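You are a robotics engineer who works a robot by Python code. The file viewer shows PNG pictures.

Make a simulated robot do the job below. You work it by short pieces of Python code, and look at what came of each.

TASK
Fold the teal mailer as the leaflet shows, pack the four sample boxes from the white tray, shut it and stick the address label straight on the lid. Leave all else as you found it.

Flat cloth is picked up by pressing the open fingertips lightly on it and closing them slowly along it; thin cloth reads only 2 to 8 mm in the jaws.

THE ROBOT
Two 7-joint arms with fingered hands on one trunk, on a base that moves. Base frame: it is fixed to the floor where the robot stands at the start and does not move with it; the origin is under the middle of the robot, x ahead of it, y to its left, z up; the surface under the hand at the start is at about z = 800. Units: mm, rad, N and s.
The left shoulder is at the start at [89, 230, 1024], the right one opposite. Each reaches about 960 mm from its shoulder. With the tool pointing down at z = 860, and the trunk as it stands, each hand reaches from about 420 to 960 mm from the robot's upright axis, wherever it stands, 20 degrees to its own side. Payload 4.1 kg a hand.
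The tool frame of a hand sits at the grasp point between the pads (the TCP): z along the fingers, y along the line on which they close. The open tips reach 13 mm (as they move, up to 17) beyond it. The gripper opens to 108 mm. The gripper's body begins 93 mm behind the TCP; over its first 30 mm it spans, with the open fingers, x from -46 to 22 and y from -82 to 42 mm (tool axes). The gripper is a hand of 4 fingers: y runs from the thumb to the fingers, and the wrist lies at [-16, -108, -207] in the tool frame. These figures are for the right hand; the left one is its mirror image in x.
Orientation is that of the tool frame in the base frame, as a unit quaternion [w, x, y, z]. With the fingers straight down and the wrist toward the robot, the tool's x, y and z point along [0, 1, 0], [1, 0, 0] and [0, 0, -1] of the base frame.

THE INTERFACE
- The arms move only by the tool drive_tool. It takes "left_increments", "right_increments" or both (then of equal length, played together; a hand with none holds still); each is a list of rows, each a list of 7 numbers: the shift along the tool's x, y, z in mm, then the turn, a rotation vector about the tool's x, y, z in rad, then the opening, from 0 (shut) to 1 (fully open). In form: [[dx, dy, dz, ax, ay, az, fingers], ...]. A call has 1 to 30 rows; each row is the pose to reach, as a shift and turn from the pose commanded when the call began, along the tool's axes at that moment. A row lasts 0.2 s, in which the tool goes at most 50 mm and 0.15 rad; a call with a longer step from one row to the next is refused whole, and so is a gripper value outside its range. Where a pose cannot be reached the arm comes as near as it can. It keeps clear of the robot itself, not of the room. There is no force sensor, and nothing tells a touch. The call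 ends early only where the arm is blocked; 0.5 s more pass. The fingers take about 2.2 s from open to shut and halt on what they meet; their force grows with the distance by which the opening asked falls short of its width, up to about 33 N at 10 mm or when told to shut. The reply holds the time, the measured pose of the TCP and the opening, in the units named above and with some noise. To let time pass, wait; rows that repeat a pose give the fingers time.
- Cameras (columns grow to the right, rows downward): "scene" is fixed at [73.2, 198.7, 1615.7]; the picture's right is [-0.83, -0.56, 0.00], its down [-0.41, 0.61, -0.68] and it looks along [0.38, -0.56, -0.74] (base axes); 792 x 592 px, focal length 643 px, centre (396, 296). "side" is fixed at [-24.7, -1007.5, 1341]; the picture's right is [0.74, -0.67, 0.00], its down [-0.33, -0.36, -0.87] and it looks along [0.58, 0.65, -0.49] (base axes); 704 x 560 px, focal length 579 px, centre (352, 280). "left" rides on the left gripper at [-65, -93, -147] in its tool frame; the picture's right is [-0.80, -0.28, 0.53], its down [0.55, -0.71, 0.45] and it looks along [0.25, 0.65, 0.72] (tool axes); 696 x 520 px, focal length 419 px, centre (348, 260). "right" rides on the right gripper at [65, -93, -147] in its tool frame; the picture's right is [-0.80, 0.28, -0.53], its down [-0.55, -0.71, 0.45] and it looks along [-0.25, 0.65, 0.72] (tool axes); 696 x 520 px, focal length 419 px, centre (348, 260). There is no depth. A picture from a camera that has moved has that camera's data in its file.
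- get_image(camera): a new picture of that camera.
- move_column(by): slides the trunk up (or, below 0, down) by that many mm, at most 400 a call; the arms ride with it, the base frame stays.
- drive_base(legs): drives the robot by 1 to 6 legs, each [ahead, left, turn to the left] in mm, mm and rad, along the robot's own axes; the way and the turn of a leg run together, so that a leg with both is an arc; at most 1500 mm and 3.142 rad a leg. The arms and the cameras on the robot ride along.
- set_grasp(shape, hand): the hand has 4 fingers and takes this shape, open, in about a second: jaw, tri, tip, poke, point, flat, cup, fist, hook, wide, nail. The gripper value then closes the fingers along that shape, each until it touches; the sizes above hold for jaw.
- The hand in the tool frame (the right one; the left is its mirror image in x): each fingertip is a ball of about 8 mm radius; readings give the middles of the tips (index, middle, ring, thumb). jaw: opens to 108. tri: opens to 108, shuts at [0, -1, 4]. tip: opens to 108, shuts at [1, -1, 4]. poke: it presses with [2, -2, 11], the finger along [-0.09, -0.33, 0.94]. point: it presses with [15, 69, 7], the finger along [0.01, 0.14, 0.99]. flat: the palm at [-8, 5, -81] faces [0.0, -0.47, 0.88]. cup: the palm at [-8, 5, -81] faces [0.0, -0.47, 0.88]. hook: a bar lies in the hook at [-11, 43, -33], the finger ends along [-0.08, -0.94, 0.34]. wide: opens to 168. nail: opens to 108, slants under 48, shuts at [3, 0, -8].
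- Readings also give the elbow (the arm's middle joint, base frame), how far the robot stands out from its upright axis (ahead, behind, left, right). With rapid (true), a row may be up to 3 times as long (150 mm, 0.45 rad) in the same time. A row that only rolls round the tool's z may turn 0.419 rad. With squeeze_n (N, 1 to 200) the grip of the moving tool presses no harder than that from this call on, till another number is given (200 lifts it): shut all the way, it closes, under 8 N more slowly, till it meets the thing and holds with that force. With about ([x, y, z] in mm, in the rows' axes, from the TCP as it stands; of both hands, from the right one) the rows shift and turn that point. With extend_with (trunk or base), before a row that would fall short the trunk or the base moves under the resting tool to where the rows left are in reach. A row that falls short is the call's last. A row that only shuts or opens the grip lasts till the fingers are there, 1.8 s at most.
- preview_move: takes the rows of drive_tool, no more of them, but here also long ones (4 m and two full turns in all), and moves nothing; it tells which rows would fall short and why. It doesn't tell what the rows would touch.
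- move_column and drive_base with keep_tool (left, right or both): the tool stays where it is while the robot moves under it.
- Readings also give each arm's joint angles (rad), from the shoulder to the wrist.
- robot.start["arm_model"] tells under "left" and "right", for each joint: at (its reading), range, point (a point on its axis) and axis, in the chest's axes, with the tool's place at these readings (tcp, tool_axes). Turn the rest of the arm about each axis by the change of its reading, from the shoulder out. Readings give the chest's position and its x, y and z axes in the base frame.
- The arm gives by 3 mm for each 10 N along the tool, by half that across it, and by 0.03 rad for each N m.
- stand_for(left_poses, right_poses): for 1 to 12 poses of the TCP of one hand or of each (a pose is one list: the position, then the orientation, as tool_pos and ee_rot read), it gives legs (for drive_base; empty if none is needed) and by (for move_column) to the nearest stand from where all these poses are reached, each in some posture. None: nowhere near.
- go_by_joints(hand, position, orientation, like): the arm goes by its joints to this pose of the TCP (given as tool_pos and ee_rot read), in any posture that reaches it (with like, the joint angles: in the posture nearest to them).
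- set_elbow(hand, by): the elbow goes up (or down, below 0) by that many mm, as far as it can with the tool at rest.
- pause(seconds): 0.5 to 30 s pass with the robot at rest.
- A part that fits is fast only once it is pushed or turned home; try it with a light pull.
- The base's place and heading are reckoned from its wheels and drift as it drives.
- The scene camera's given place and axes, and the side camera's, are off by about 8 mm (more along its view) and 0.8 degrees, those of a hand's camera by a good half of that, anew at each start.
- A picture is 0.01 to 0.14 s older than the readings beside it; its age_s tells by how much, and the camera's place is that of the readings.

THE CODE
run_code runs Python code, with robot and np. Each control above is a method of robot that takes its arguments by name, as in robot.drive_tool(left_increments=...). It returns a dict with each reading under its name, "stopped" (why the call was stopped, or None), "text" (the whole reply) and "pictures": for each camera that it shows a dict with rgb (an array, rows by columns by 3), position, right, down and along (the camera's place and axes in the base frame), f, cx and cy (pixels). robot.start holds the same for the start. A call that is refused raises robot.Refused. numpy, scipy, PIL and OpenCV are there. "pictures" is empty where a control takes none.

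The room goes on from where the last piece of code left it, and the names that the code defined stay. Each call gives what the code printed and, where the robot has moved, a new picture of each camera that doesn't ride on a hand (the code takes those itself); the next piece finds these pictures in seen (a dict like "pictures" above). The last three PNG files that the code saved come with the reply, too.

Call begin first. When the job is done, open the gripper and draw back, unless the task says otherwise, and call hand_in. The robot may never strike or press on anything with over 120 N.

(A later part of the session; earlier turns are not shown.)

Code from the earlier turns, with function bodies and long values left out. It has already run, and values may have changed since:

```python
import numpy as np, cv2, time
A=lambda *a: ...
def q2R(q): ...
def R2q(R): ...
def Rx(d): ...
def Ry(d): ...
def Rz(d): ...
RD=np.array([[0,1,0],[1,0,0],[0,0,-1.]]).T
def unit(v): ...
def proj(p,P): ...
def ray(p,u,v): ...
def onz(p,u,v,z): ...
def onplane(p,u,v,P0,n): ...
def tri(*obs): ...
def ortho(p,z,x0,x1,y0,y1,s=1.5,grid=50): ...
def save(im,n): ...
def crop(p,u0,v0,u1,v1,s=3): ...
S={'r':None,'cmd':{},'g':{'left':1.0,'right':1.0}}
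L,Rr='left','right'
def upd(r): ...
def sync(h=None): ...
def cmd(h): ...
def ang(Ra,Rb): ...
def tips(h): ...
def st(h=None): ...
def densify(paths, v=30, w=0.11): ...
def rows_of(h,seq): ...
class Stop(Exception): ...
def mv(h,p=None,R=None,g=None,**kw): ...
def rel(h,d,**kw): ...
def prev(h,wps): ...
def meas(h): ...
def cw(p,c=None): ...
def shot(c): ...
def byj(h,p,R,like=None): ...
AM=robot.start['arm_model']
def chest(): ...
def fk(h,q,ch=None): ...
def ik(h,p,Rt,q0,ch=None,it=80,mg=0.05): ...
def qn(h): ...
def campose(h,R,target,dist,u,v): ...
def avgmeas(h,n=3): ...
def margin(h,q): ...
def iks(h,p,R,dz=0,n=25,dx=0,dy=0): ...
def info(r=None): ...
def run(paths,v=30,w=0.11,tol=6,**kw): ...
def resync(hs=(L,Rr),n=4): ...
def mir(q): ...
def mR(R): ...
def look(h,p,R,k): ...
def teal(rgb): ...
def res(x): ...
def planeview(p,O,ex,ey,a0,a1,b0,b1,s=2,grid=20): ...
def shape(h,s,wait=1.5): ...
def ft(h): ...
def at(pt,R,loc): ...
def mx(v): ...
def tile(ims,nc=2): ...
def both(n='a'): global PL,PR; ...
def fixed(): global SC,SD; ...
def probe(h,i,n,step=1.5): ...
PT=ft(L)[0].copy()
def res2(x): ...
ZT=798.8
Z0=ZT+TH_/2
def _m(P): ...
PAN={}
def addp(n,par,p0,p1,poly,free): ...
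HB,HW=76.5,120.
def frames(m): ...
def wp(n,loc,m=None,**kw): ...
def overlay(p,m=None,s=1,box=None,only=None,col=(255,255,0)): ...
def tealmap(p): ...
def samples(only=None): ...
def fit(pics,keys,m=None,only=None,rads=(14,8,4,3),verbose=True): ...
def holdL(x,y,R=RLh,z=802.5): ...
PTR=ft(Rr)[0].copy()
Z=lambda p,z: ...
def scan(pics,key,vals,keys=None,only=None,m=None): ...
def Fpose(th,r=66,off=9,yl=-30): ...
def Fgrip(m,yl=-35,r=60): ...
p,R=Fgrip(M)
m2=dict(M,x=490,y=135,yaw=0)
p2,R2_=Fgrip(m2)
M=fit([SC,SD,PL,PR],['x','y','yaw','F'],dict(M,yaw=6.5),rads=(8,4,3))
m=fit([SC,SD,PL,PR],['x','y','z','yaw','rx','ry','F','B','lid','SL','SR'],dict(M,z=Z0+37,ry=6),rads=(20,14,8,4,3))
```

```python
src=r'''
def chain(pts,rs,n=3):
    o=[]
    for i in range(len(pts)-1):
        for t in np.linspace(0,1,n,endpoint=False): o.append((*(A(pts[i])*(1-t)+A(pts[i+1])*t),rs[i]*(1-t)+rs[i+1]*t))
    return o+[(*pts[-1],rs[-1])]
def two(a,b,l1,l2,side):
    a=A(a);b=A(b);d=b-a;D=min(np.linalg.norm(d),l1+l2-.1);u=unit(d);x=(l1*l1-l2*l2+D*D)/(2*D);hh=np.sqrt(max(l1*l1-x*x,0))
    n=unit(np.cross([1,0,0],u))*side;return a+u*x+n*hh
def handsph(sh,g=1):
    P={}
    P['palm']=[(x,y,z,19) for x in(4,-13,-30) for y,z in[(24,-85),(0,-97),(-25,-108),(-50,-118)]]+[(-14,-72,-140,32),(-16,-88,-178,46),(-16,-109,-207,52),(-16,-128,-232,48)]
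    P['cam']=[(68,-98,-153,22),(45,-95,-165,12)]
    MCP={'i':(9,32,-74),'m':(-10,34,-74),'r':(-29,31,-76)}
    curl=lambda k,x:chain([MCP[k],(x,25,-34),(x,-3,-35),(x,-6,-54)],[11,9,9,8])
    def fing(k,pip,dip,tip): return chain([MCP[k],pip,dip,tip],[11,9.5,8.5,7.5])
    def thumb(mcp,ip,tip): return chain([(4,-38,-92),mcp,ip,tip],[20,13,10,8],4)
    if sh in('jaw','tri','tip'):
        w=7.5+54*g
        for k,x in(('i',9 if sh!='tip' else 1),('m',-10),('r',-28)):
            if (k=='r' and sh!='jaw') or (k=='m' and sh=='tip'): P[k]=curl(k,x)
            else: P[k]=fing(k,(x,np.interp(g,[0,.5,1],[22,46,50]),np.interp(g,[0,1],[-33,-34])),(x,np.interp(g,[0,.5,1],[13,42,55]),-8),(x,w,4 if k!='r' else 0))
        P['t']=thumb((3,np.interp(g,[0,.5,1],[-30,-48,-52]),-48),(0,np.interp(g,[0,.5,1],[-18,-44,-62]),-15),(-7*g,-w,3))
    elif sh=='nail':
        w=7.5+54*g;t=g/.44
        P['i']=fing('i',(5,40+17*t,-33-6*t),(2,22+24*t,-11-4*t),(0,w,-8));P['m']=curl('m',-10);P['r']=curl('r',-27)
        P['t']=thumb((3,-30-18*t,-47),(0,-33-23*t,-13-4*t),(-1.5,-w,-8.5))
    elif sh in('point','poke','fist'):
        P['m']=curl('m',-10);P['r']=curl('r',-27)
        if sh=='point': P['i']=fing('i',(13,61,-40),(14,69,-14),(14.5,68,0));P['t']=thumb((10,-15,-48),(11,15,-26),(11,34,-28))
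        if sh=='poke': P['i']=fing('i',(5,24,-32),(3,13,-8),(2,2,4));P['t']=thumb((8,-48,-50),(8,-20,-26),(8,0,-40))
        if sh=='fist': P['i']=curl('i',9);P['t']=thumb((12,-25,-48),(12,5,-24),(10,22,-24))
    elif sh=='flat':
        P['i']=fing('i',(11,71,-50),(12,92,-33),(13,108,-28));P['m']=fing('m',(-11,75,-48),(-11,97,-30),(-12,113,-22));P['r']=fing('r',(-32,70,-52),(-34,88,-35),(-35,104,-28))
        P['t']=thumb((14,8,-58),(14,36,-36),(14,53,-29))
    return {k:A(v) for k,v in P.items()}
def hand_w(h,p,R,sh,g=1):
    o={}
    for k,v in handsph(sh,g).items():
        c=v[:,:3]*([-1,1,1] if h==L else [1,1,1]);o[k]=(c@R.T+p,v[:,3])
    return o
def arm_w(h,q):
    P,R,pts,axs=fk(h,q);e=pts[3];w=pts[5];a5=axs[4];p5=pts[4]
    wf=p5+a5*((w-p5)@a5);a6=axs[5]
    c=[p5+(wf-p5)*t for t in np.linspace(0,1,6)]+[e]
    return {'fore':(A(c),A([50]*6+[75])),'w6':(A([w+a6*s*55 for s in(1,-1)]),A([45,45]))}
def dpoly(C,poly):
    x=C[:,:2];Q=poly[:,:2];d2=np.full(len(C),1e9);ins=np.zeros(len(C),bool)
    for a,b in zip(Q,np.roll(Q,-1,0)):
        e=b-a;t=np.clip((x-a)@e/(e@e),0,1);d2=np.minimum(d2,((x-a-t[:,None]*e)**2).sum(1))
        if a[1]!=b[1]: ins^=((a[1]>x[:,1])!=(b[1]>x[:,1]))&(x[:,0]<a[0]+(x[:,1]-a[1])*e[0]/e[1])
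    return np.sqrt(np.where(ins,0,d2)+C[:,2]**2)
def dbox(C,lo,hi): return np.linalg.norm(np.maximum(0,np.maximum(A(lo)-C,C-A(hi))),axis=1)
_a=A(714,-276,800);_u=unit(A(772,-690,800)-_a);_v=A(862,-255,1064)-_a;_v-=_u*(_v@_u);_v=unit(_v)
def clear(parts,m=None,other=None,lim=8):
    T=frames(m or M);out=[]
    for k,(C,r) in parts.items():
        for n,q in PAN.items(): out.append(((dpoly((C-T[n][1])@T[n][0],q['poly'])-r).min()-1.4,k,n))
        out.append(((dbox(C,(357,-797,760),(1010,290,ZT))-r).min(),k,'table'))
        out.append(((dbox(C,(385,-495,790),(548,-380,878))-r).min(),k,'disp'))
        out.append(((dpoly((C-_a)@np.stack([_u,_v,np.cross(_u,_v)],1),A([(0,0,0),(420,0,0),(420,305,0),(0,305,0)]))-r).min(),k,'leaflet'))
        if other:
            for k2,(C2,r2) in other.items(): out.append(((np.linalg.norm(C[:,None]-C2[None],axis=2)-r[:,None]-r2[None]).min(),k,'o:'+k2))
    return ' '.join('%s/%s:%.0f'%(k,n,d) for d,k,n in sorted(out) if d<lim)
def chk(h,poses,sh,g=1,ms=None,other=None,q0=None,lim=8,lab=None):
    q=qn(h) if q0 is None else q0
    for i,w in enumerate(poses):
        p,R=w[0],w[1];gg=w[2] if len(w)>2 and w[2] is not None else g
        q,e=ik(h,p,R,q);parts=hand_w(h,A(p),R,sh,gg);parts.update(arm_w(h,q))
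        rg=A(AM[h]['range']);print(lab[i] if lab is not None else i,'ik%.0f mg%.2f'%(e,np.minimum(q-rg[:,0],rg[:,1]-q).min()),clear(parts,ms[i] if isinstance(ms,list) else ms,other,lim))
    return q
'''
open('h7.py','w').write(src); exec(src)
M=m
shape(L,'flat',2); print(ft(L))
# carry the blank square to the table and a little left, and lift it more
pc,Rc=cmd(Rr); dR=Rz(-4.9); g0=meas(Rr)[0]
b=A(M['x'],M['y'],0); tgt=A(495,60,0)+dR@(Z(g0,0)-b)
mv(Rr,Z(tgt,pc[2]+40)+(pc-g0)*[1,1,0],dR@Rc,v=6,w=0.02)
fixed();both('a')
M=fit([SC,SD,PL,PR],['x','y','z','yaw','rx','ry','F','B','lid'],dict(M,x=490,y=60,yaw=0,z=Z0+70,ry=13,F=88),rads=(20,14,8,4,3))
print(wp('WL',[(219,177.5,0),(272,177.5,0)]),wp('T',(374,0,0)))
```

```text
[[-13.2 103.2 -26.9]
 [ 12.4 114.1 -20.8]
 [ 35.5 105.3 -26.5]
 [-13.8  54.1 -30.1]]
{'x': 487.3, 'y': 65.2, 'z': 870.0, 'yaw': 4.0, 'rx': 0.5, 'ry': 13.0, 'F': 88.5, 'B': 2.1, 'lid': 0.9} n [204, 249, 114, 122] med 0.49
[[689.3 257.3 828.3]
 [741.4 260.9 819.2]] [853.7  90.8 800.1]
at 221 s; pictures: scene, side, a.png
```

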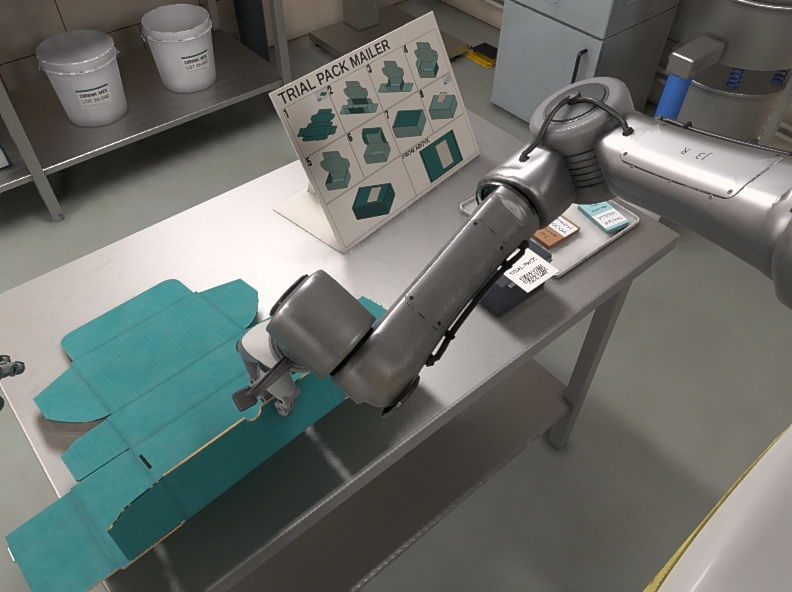

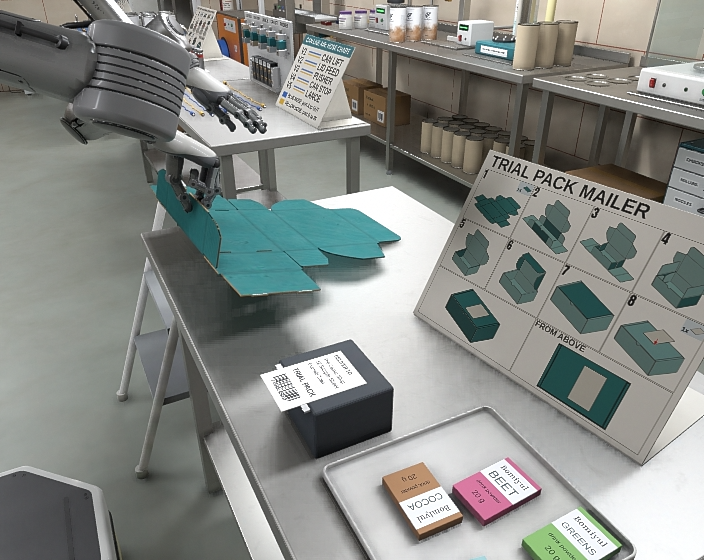

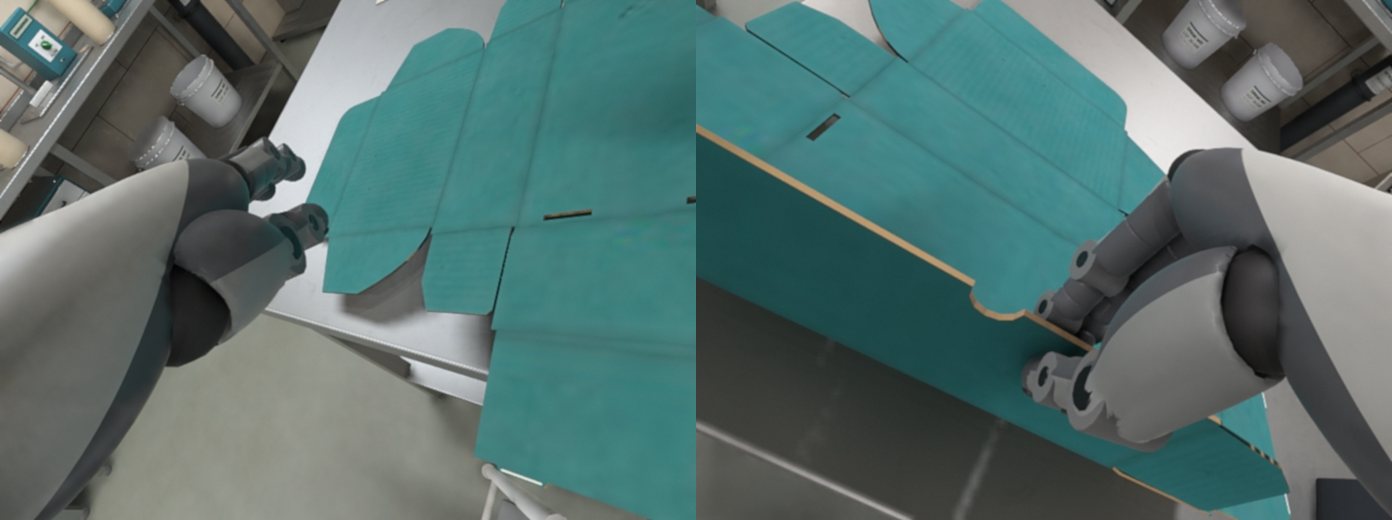

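```python
FL=ft(L).copy()
rel(Rr,(3,14,18),v=6)
fixed();M=fit([SC,SD],['x','y','z','yaw','rx','ry','F','B','lid'],dict(M,y=M['y']+10,yaw=2,z=M['z']+15,ry=15.5),rads=(14,8,4,3))
e=wp('WL',(230,177.5,0));print(e,wp('WL',(272,177.5,0)))
Rs=Rz(-88)@RD
zi=807.5+(FL[1][2]-FL[0][2])
P=[(at((e[0],e[1]+30,900),Rs,FL[0]),Rs),(at((e[0],e[1]+30,zi),Rs,FL[0]),Rs),(at((e[0],e[1]-24,zi),Rs,FL[0]),Rs)]
chk(L,P,'flat')
run({L:P[:1]});run({L:P[1:2]},v=15);run({L:P[2:]},v=6);st();print(tips(L))
both('a')
```

```text
{'x': 488.0, 'y': 79.9, 'z': 885.7, 'yaw': 5.2, 'rx': 0.2, 'ry': 15.1, 'F': 87.0, 'B': 2.1, 'lid': 0.5} n [185, 254] med 0.46
[694.7 276.9 832.3] [735.5 280.6 823.3]
0 ik103 mg0.05 
1 ik132 mg0.05 m/table:5
2 ik118 mg0.05 m/WL:-9 i/WL:-9 r/WL:-9 m/table:2
STOP None ['left hand out of reach, approached as far as the arm can: row 5 (row 5: joint 3 at its end (1 is at the shoulder); short by 24.0 mm and 0.087 rad)', "left joints allow a turn about the tool's z of: [0.0, 0.0]"]
left pos [649.4 378.7 915.6] err [-54.9 -31.8  42.5] aerr 0.307 gap 103.7 q [1.2, 0.62, -2.53, 0.29, 0.49, 1.18, 1.23] t 225.1
right pos [434.9  41.1 963.5] err [-0.3  0.4  0.8] aerr 0.004 gap 0.0 q [1.21, 0.57, -1.58, 2.04, 0.62, -1.47, 1.85] t 225.1
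Traceback (most recent call last):
  File "code37", line 9, in <module>
    run({L:P[:1]});run({L:P[1:2]},v=15);run({L:P[2:]},v=6);st();print(tips(L))
    ~~~^^^^^^^^^^^
Stop
at 225 s; pictures: scene, side
```

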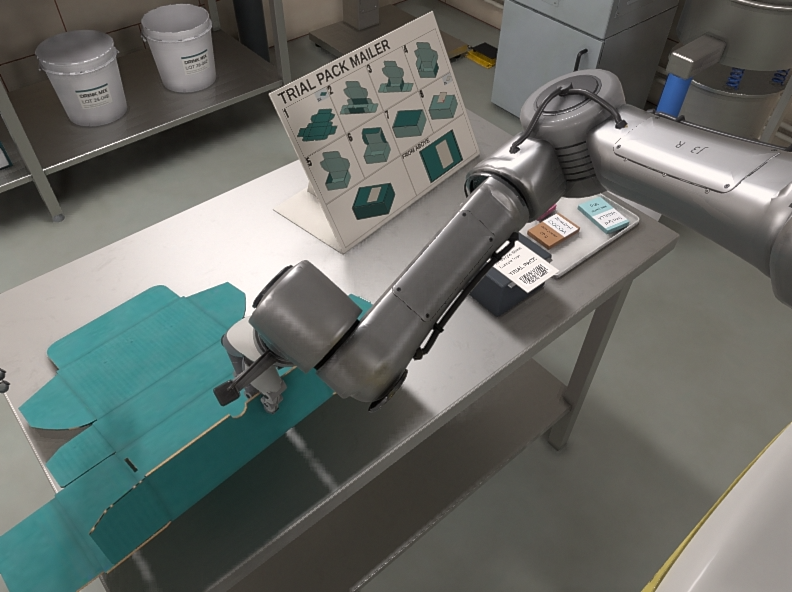

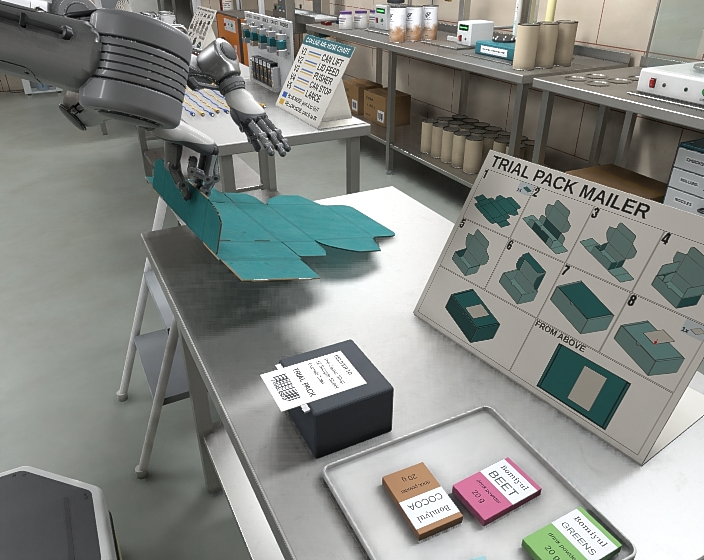

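```python
def reach(h,poses,dx=0,dy=0,dz=0,q0=(1.1,0.8,-1.9,1.3,0.2,0.3,0.9)):
    cp,cR=chest();ch=(cp+[dx,dy,dz],cR);q=A(q0);o=[]
    for w in poses:
        q,e=ik(h,w[0],w[1],q,ch);o.append('%.2f'%margin(h,q) if e<1 else 'X%.0f'%e)
    return o
PP=[(at((690,290,812),Rs,FL[0]),Rs),(at((690,240,812),Rs,FL[0]),Rs),(at((540,240,960),Rs,FL[0]),Rs)]
Rb=Ry(35)@Rz(-95)@RD;PP.append((at((625,150,845),Rb,PT),Rb))
Rb=Rz(-105)@RD;PP.append((at((580,120,866),Rb,PT),Rb))
PRR=[(cmd(Rr)[0],cmd(Rr)[1]),(at((510,60,803),Ry(5)@RD,PTR),Ry(5)@RD),(at((420,60,850),RD,(12,110,-22)),RD)]
print(chest()[0])
for dx in(60,110,160):
    for dz in(0,-80,-160):
        print(dx,dz,reach(L,PP,dx,40,dz),reach(Rr,PRR,dx,40,dz,qn(Rr)))
```

```text
[-112.9   31.9 1330.4]
60 0 ['X67', 'X56', '1.04', 'X104', '0.25'] ['0.26', '0.62', '0.31']
60 -80 ['X37', 'X25', '0.98', 'X75', '0.26'] ['0.14', '0.43', '0.14']
60 -160 ['X12', '0.05', '0.88', 'X53', '0.25'] ['0.08', '0.27', 'X29']
110 0 ['X25', 'X13', '1.06', 'X61', '0.29'] ['0.14', '0.52', '0.19']
110 -80 ['0.20', '0.23', '0.16', 'X31', '0.28'] ['X4', '0.33', '0.05']
110 -160 ['0.19', '0.21', '0.07', 'X4', 'X140'] ['X26', '0.17', 'X58']
160 0 ['0.28', '0.30', '0.23', 'X20', '0.31'] ['0.05', '0.44', '0.10']
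160 -80 ['0.27', '0.28', '0.11', '0.05', '0.25'] ['X41', '0.23', 'X20']
160 -160 ['0.22', '0.23', '0.05', '0.10', '0.24'] ['X61', '0.06', '0.05']
at 225 s; pictures: none, as the robot has not moved
```

```python
mt=dict(M,x=480,y=55,z=Z0,yaw=5,rx=0,ry=0,F=96,B=0,lid=0)
Y=Rz(5)
Rs=Y@Rz(-80)@RD
PP=[(at(wp('WL',(230,207,13),mt),Rs,FL[0]),Rs),(at(wp('WL',(230,153,-10),dict(mt,B=60,lid=18)),Rs,FL[0]),Rs)]
Rb=Y@Ry(30)@Rz(-90)@RD;PP.append((at(wp('B',(142,95,-9),dict(mt,B=65)),Rb,PT),Rb))
Rb=Y@Rz(-100)@RD;PP.append((at(wp('B',(142,70,-9),dict(mt,B=100)),Rb,PT),Rb))
Rb=Y@Rz(-90)@RD;PP.append((at(wp('B',(142,70,-9),dict(mt,B=138)),Rb,PT),Rb))
Rh=Y@Rz(50)@RD
PRR=[(cmd(Rr)[0],cmd(Rr)[1]),(at(wp('base',(10,20,3),mt),Rh,PTR),Rh),(at(wp('F',(-140,50,-9),mt),Rz(30)@RD,(12,110,-22)),Rz(30)@RD)]
for dx in(70,110):
  for dy in (40,100):
    for dz in(0,-60,-120):
        print(dx,dy,dz,reach(L,PP,dx,dy,dz),reach(Rr,PRR,dx,dy,dz,qn(Rr)))
```

```text
70 40 0 ['X17', '1.16', 'X11', '0.30', '0.36'] ['0.23', '0.66', '0.27']
70 40 -60 ['0.22', '0.24', '0.05', '0.26', '0.31'] ['0.14', '0.54', '0.10']
70 40 -120 ['0.22', '0.17', '0.05', '0.22', '0.25'] ['0.08', '0.39', 'X20']
70 100 0 ['0.07', '0.63', 'X14', '1.02', '0.91'] ['0.16', '0.69', '0.23']
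70 100 -60 ['0.24', '0.24', '0.05', '0.27', '0.32'] ['0.06', '0.52', '0.05']
70 100 -120 ['0.22', '0.18', '0.05', '0.22', '0.27'] ['X7', '0.33', 'X22']
110 40 0 ['0.30', '0.31', '0.05', '0.28', '0.36'] ['0.14', '0.61', '0.22']
110 40 -60 ['0.29', '0.23', '0.06', '0.24', '0.30'] ['0.05', '0.43', '0.06']
110 40 -120 ['0.26', '0.15', '0.08', '0.22', '0.25'] ['X18', '0.27', 'X44']
110 100 0 ['0.31', '0.31', '0.05', '0.29', '0.38'] ['0.07', '0.61', '0.18']
110 100 -60 ['0.30', '0.24', '0.06', '0.25', '0.33'] ['X15', '0.36', 'X6']
110 100 -120 ['0.26', '0.17', '0.08', '0.23', '0.28'] ['X41', '0.22', 'X54']
at 225 s; pictures: none, as the robot has not moved
```

```python
mv(L,(580,380,930),Rz(-70)@RD)
c0=cmd(Rr);m0_=meas(Rr)[0]
upd(robot.drive_base(legs=[[100,30,0]],keep_tool='right'));print(info(),S['r']['robot x, y, heading']);sync();print(meas(Rr)[0]-m0_)
pc,Rc=cmd(Rr); mv(Rr,pc+[-8,-22,0],Rz(-2)@Rc,v=6,w=0.02)
fixed();both('a');M=fit([SC,SD],['x','y','z','yaw','rx','ry','F','B','lid'],dict(M,x=M['x']-8,y=M['y']-22),rads=(14,8,4,3))
m=fit([PL,PR],['x','y','yaw'],rads=(8,4,3));st()
e=wp('WL',(230,177.5,0));print(e,wp('WL',(272,177.5,0)))
Rs=Rz(M['yaw']-84)@RD
P=[(at((e[0],e[1]+30,900),Rs,FL[0]),Rs),(at((e[0],e[1]+30,zi),Rs,FL[0]),Rs),(at((e[0]+2,e[1]-24,zi),Rs,FL[0]),Rs)]
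chk(L,P,'flat');print(prev(L,P))
```

```text
[] [-4.0, 62.3, -0.274]
[2.3 0.  1.6]
{'x': 480.7, 'y': 58.1, 'z': 884.4, 'yaw': 4.6, 'rx': 0.4, 'ry': 15.5, 'F': 84.9, 'B': 2.4, 'lid': 1.0} n [203, 251] med 0.48
{'x': 480.5, 'y': 62.2, 'yaw': 4.5} n [102, 128] med 0.88
left pos [676.4 408.3 930.9] err [0.  0.  0.2] aerr 0.000 gap 103.7 q [1.34, 1.0, -2.18, 1.06, 0.04, 0.76, 1.23] t 230.9
right pos [428.7  19.  964.2] err [-0.3 -0.2 -0.9] aerr 0.004 gap 0.0 q [1.11, 0.67, -1.66, 2.39, 0.48, -1.68, 2.04] t 230.9
[689.7 252.8 831.7] [730.7 256.  822.9]
0 ik0 mg0.38 
1 ik4 mg0.05 m/table:2
2 ik0 mg0.15 i/WL:-9 m/WL:-9 r/WL:-7 m/table:2
left hand would fall short: row 2 (row 2: joint 3 at its end (1 is at the shoulder); short by 9.0 mm and 0.0 rad; another posture of the arm reaches the last pose; with extend_with the robot looks for a place from which the rows are in reach)
left fingertips at the last pose, as now bent (base frame): [[729.0, 38.0, 814.0], [753.0, 25.0, 808.0], [777.0, 32.0, 813.0], [732.0, 87.0, 817.0]]
at 231 s; pictures: scene, side, a.png
```

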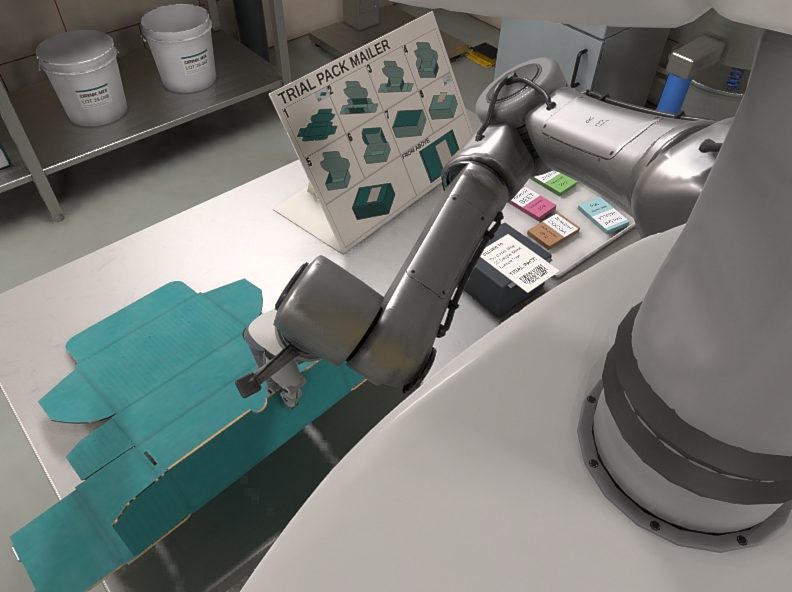

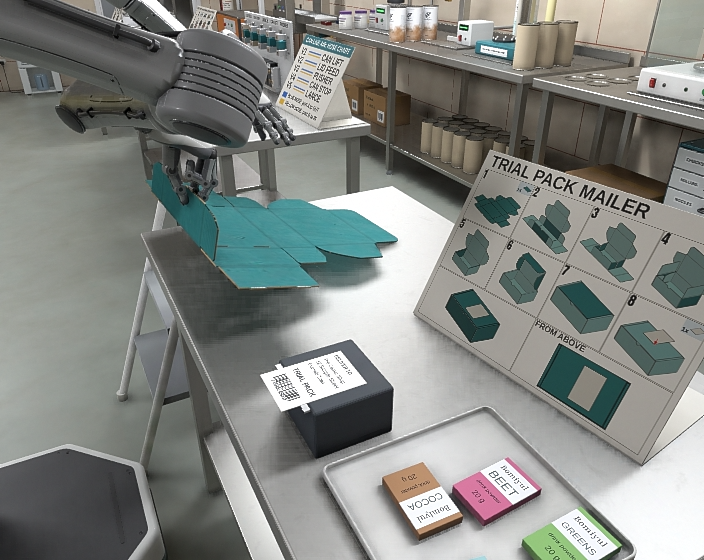

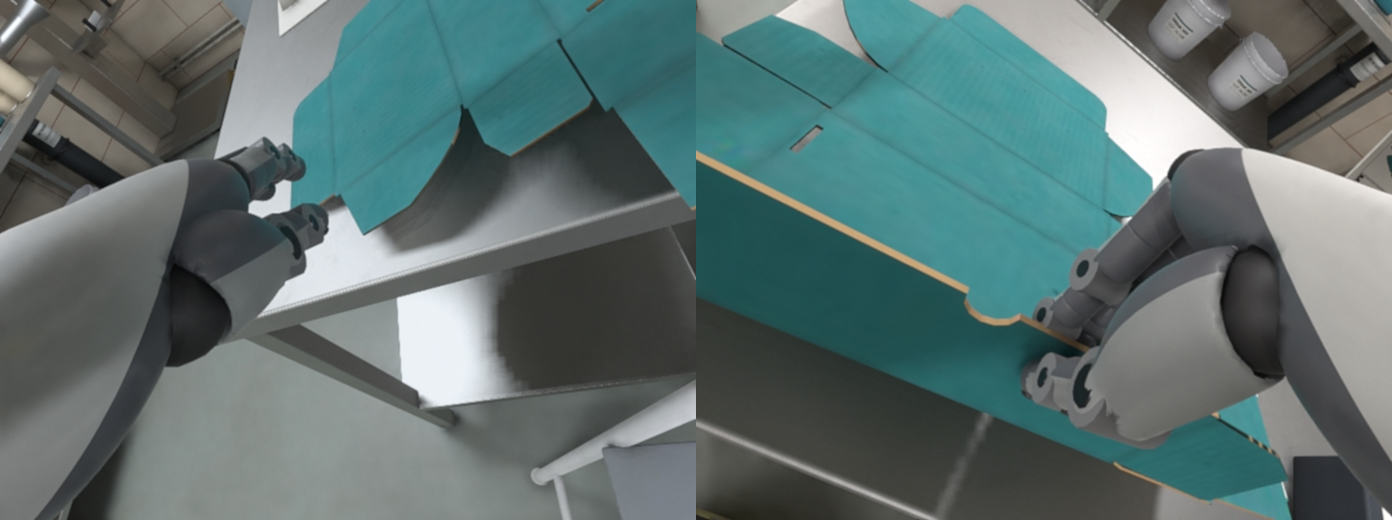

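```python
Rs=Rz(-68)@RD; dirn=Rs[:,1]
e=e+[-4,3,0]
P=[(at(Z(e-dirn*32,900),Rs,FL[0]),Rs),(at(Z(e-dirn*32,zi),Rs,FL[0]),Rs),(at(Z(e+dirn*26,zi),Rs,FL[0]),Rs)]
chk(L,P,'flat');t=prev(L,P);print(t)
if t.startswith('every'):
    run({L:P[:1]});run({L:P[1:2]},v=15);run({L:P[2:]},v=6);st();print(tips(L))
    both('a')
```

```text
0 ik0 mg0.43 
1 ik0 mg0.48 m/table:2
2 ik0 mg0.46 i/WL:-7 m/WL:-6 r/WL:-3 m/table:2
every row is in reach
left fingertips at the last pose, as now bent (base frame): [[734.0, 40.0, 814.0], [760.0, 32.0, 808.0], [781.0, 43.0, 813.0], [727.0, 88.0, 817.0]]
left pos [671.4 333.3 786.4] err [ 2.4  1.  -0.3] aerr 0.005 gap 103.7 q [1.1, 0.73, -2.09, 0.85, 0.11, 0.61, 1.17] t 237.0
right pos [428.2  17.3 965.2] err [-0.8 -1.9  0.1] aerr 0.005 gap 0.0 q [1.11, 0.67, -1.66, 2.39, 0.48, -1.69, 2.04] t 237.0
[[698.1 232.6 812.9]
 [725.9 232.2 806.7]
 [744.  249.  812.4]
 [679.1 277.9 816.3]]
at 237 s; pictures: scene, side, a.png
```

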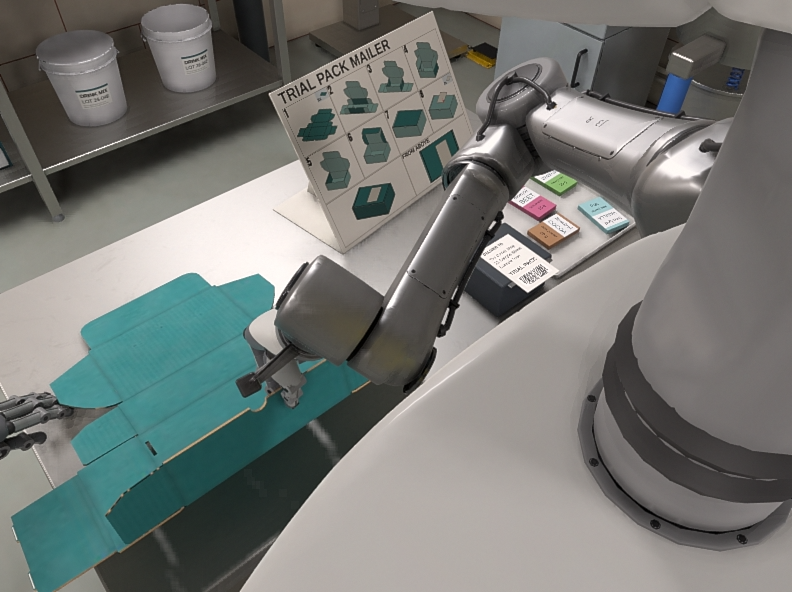

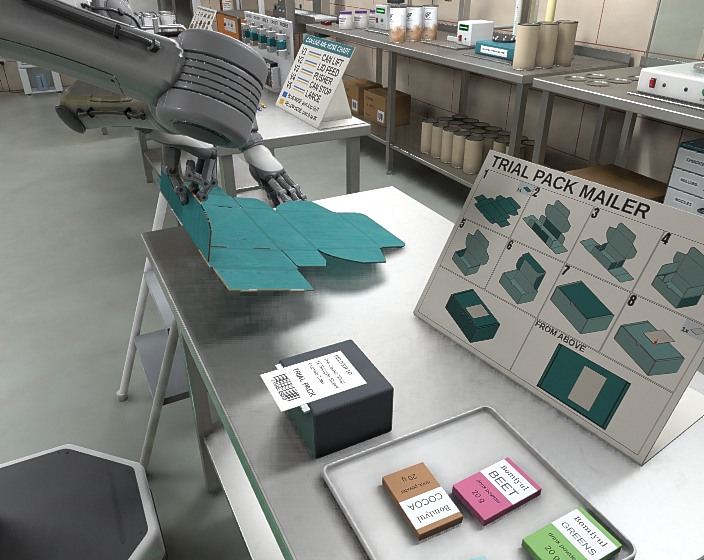

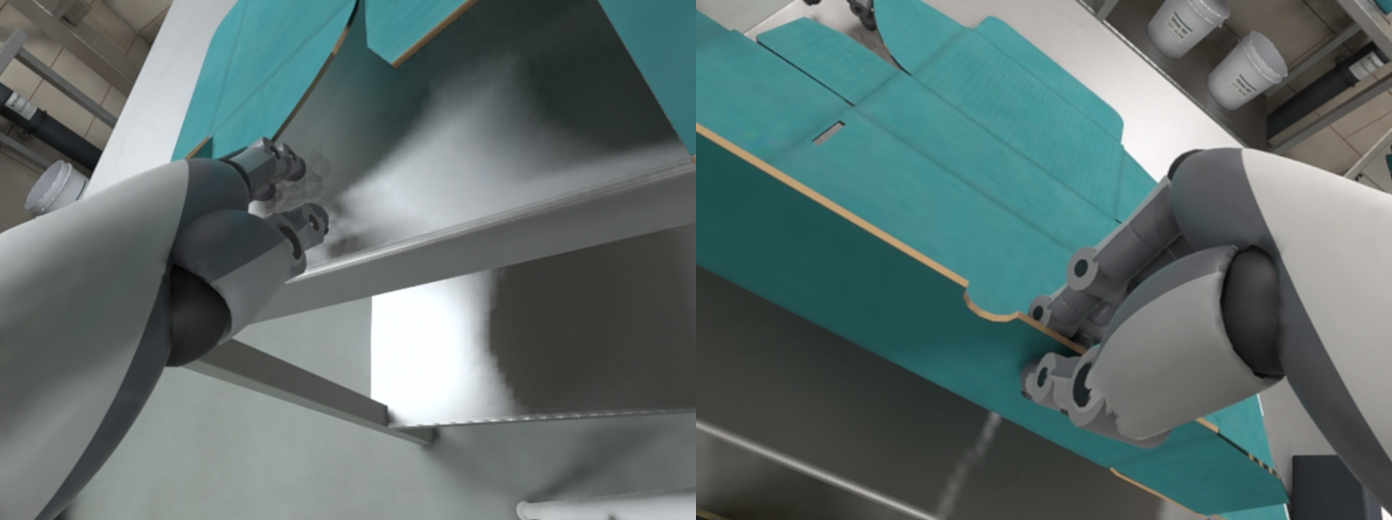

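```python
fixed();M=fit([SC,SD],['x','y','z','yaw','rx','ry','F','B','lid'],dict(M,y=M['y']-6,yaw=-1),rads=(14,8,4,3))
print(wp('WL',[(219,177.5,0),(272,177.5,0)]))
t0=cmd(L)[0]+Rs@FL[0]
Rs2=Rz(-72)@Ry(-16)@RD
P=[(at(t0+[0,-3,14],Rs2,FL[0]),Rs2),(at(t0+[0,-22,24],Rs2,FL[0]),Rs2)]
chk(L,P,'flat');t=prev(L,P);print(t[:100])
run({L:P},v=4,w=0.04);st();print(tips(L))
fixed();both('a');M=fit([SC,SD],['x','y','z','yaw','rx','ry','F','B','lid'],rads=(14,8,4,3));print(wp('WL',[(219,177.5,0),(272,177.5,0)]))
save(tile([crop(SC,0,300,200,500,3),crop(SD,200,140,400,300,3.5)]),'b')
```

```text
{'x': 485.5, 'y': 53.8, 'z': 883.9, 'yaw': 0.4, 'rx': 0.1, 'ry': 15.6, 'F': 82.3, 'B': 3.3, 'lid': 0.2} n [208, 250] med 0.49
[[697.3 232.9 833.5]
 [749.1 233.3 822.4]]
0 ik0 mg0.27 m/WL:-7 i/WL:-6 r/WL:2
1 ik0 mg0.49 i/WL:-4 m/WL:-2 r/WL:6
every row is in reach
left fingertips at the last pose, as now bent (base frame): [[728.0, 19.0, 838
left pos [680.7 302.8 784.2] err [1.1 1.7 0.9] aerr 0.006 gap 103.7 q [0.94, 0.64, -1.89, 0.61, 0.24, 0.88, 0.93] t 241.1
right pos [427.9  17.7 965.3] err [-1.1 -1.5  0.2] aerr 0.006 gap 0.0 q [1.11, 0.67, -1.66, 2.39, 0.49, -1.69, 2.04] t 241.1
[[696.8 211.4 838.4]
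 [723.3 207.2 835.2]
 [743.7 224.7 838.8]
 [681.2 256.9 828. ]]
{'x': 489.5, 'y': 49.4, 'z': 887.5, 'yaw': -3.7, 'rx': 0.6, 'ry': 12.5, 'F': 84.4, 'B': 3.6, 'lid': -1.1} n [220, 266] med 0.48
[[716.1 212.6 849.5]
 [768.2 209.3 840.3]]
at 241 s; pictures: scene, side, a.png, b.png
```

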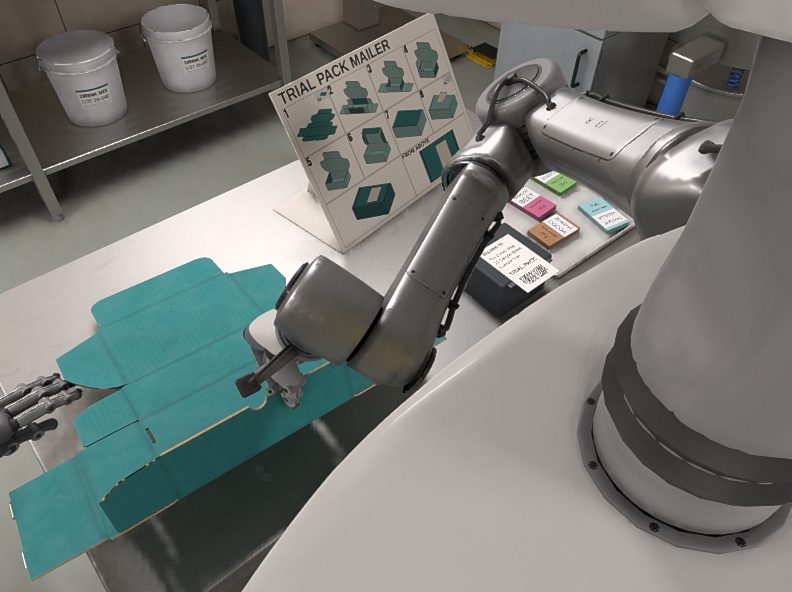

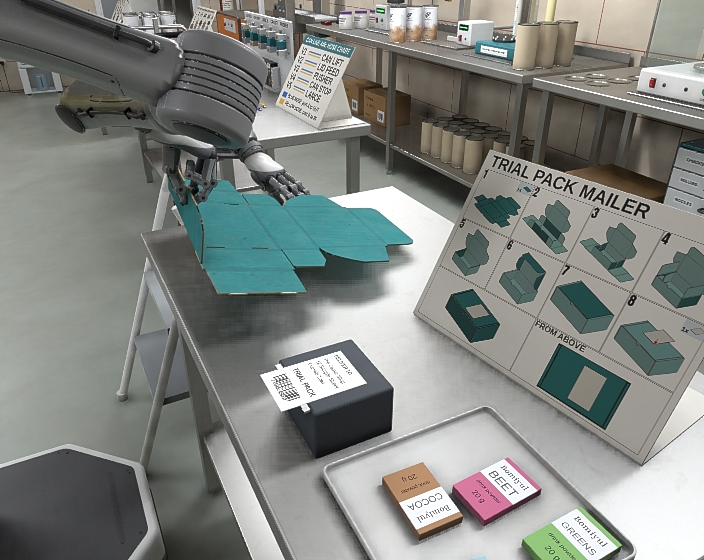

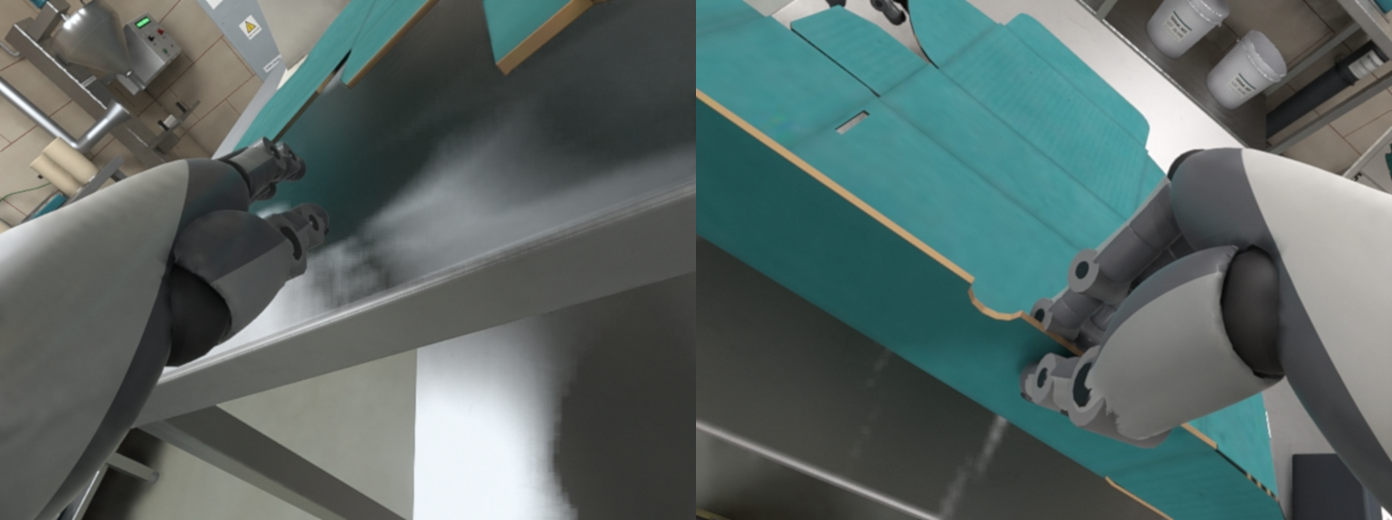

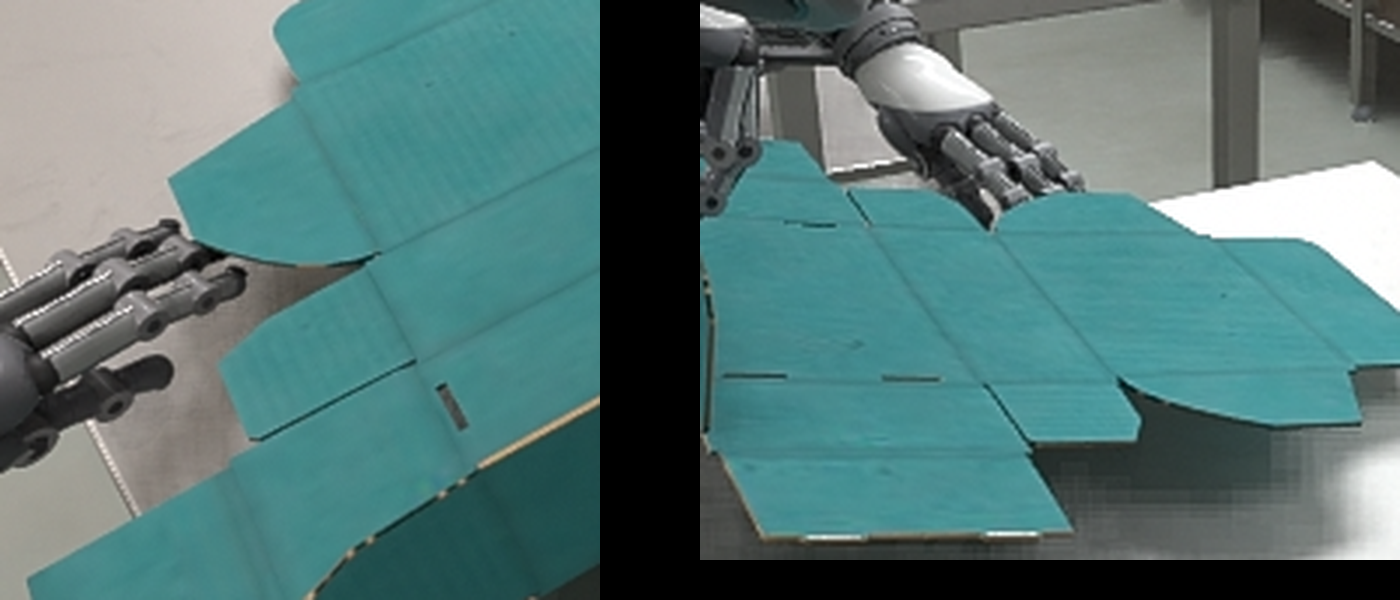

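```python
pc,Rc=cmd(Rr); P=[(pc+[0,0,-15],Ry(-14)@Rc)]; t=prev(Rr,P); print(t[:150])
run({Rr:P},v=3,w=0.025);st(Rr)
upd(robot.pause(seconds=1))
fixed();both('a');M=fit([SC,SD],['x','y','z','yaw','rx','ry','F','B','lid'],dict(M,ry=2,z=M['z']+2,x=M['x']+10),rads=(20,14,8,4,3));print(wp('WL',[(219,177.5,0),(272,177.5,0)]))
```

```text
every row is in reach
right fingertips at the last pose, as now bent (base frame): [[424.0, -87.0, 945.0], [418.0, -107.0, 945.0], [397.0, -119.0, 101
right pos [429.3  19.2 950.2] err [ 0.4 -0.   0.1] aerr 0.004 gap 0.0 q [1.05, 0.61, -1.83, 2.36, 0.11, -1.81, 2.12] t 243.6
{'x': 501.4, 'y': 50.5, 'z': 872.1, 'yaw': -3.8, 'rx': 2.2, 'ry': 12.5, 'F': 75.4, 'B': 3.2, 'lid': -1.3} n [236, 261] med 0.50
[[729.4 212.7 837.8]
 [781.3 209.1 828. ]]
at 245 s; pictures: scene, side, a.png
```

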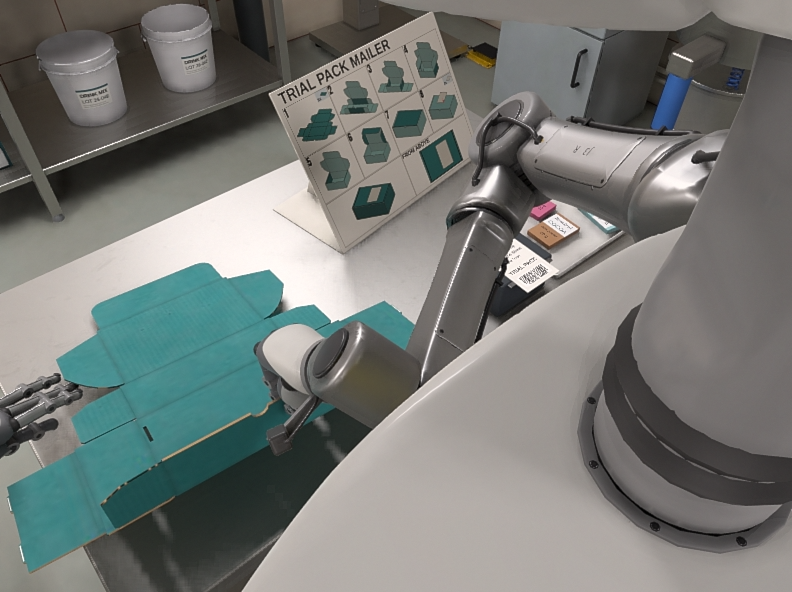

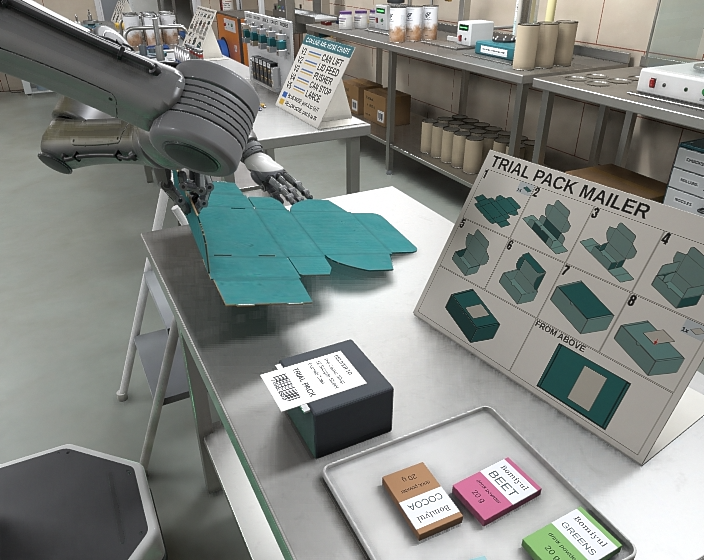

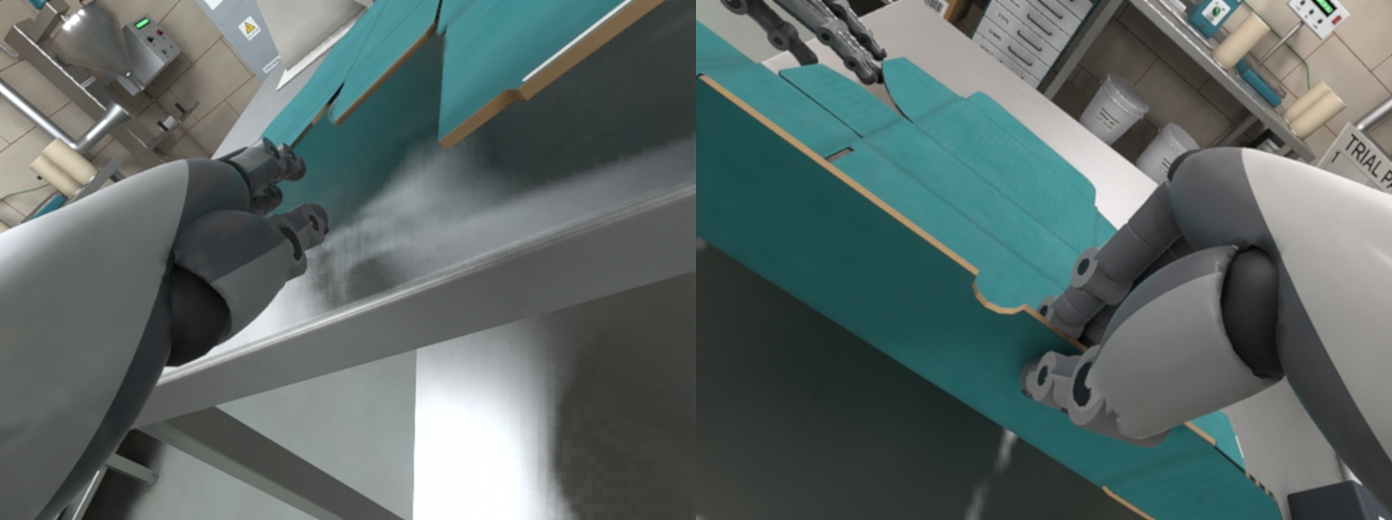

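```python
rel(L,(-8,35,0),v=12)
pc,Rc=cmd(Rr)
P=[(pc+[5,8,20],Ry(22)@Rc),(pc+[35,14,85],Ry(34)@Rc)]; t=prev(Rr,P); print(t[:150])
run({Rr:P},v=6,w=0.05);st(Rr)
fixed();both('a');M=fit([SC,SD],['x','y','z','yaw','rx','ry','F','B','lid'],dict(M,ry=25,z=Z0+143,x=M['x']+5,y=60,F=90,yaw=-3,rx=0),rads=(25,20,14,8,4,3));print(wp('WL',[(219,177.5,0),(272,177.5,0)]))
```

```text
every row is in reach
right fingertips at the last pose, as now bent (base frame): [[459.0, -85.0, 1029.0], [454.0, -100.0, 1029.0], [474.0, -126.0, 1
right pos [ 464.3   32.3 1034.3] err [ 0.3 -0.9 -0.8] aerr 0.005 gap 0.0 q [1.28, 0.72, -1.38, 2.23, 1.15, -1.55, 1.81] t 250.3
{'x': 502.0, 'y': 63.4, 'z': 943.1, 'yaw': -2.8, 'rx': -3.3, 'ry': 25.9, 'F': 87.5, 'B': 2.7, 'lid': 3.1} n [258, 267] med 0.49
[[707.1 231.2 847.5]
 [756.8 229.1 829.3]]
at 250 s; pictures: scene, side, a.png
```

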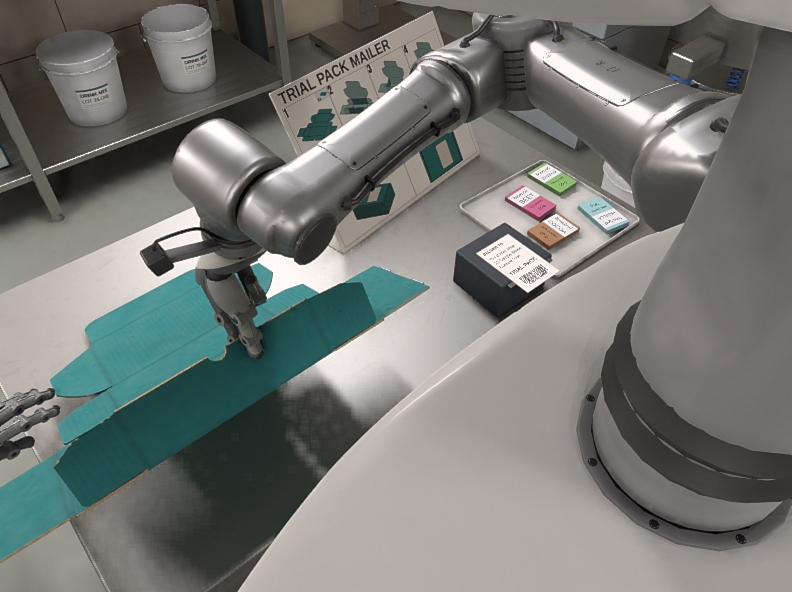

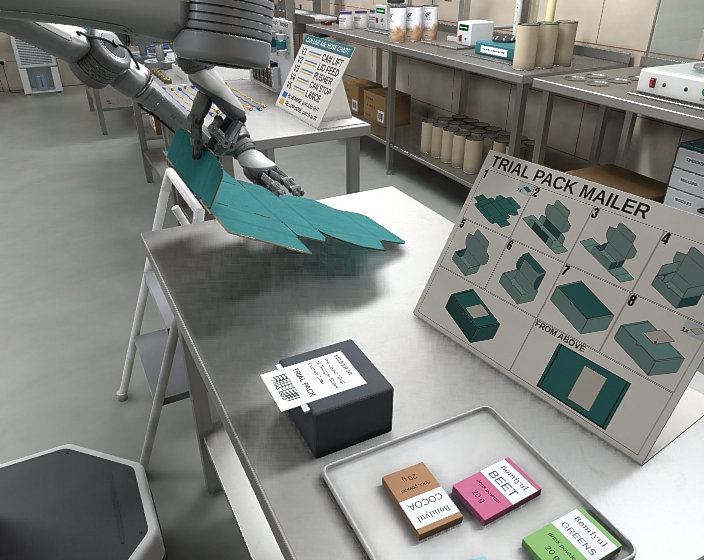

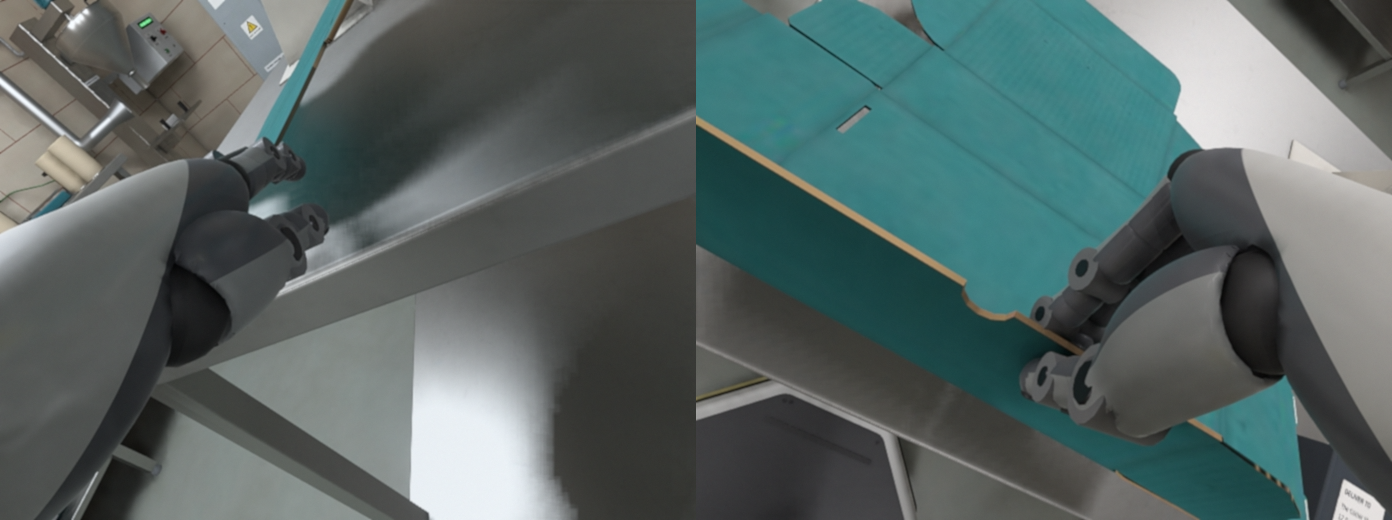

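```python
Rs=Rz(-76)@Ry(-7)@RD
loc=FL@Rs.T; zi=808+(loc[0,2]-loc[:,2].min()); print(loc,zi)
P=[(at((678,262,zi+4),Rs,FL[0]),Rs),(at((678,240,zi),Rs,FL[0]),Rs),(at((680,188,zi),Rs,FL[0]),Rs)]
chk(L,P,'flat');t=prev(L,P);print(t[:100])
if t.startswith('every'):
    run({L:P},v=6,w=0.05);st();print(tips(L))
    fixed();both('a');M=fit([SC,SD],['x','y','z','yaw','rx','ry','F','B','lid'],rads=(8,4,3));print(wp('WL',[(219,177.5,0),(272,177.5,0)]))
```

```text
[[  11.2  -99.4   39.3]
 [  38.8 -104.4   34.6]
 [  58.9  -89.7   39.1]
 [  -1.3  -51.9   36.5]] 812.726155681896
0 ik0 mg0.46 m/table:7
1 ik0 mg0.51 t/table:2 m/table:3 r/table:8
2 ik0 mg0.58 r/WL:-0 t/table:2 m/table:3 m/WL:7 r/table:8
every row is in reach
left fingertips at the last pose, as now bent (base frame): [[707.0, 2.0, 813.
left pos [669.6 287.1 774.4] err [ 0.8 -0.3  1. ] aerr 0.003 gap 103.7 q [1.01, 0.63, -1.97, 0.68, 0.09, 0.78, 1.04] t 254.4
right pos [ 463.3   32.7 1032.8] err [-0.7 -0.4 -2.3] aerr 0.004 gap 0.0 q [1.28, 0.71, -1.38, 2.22, 1.16, -1.55, 1.8] t 254.4
[[680.9 187.8 813.9]
 [708.1 181.5 809.2]
 [728.2 196.  813.5]
 [668.4 235.2 811. ]]
{'x': 500.8, 'y': 66.1, 'z': 945.3, 'yaw': -1.9, 'rx': 0.5, 'ry': 26.4, 'F': 86.9, 'B': 3.8, 'lid': 0.7} n [245, 279] med 0.49
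[[707.8 236.7 858.7]
 [757.  235.  838.9]]
at 254 s; pictures: scene, side, a.png
```

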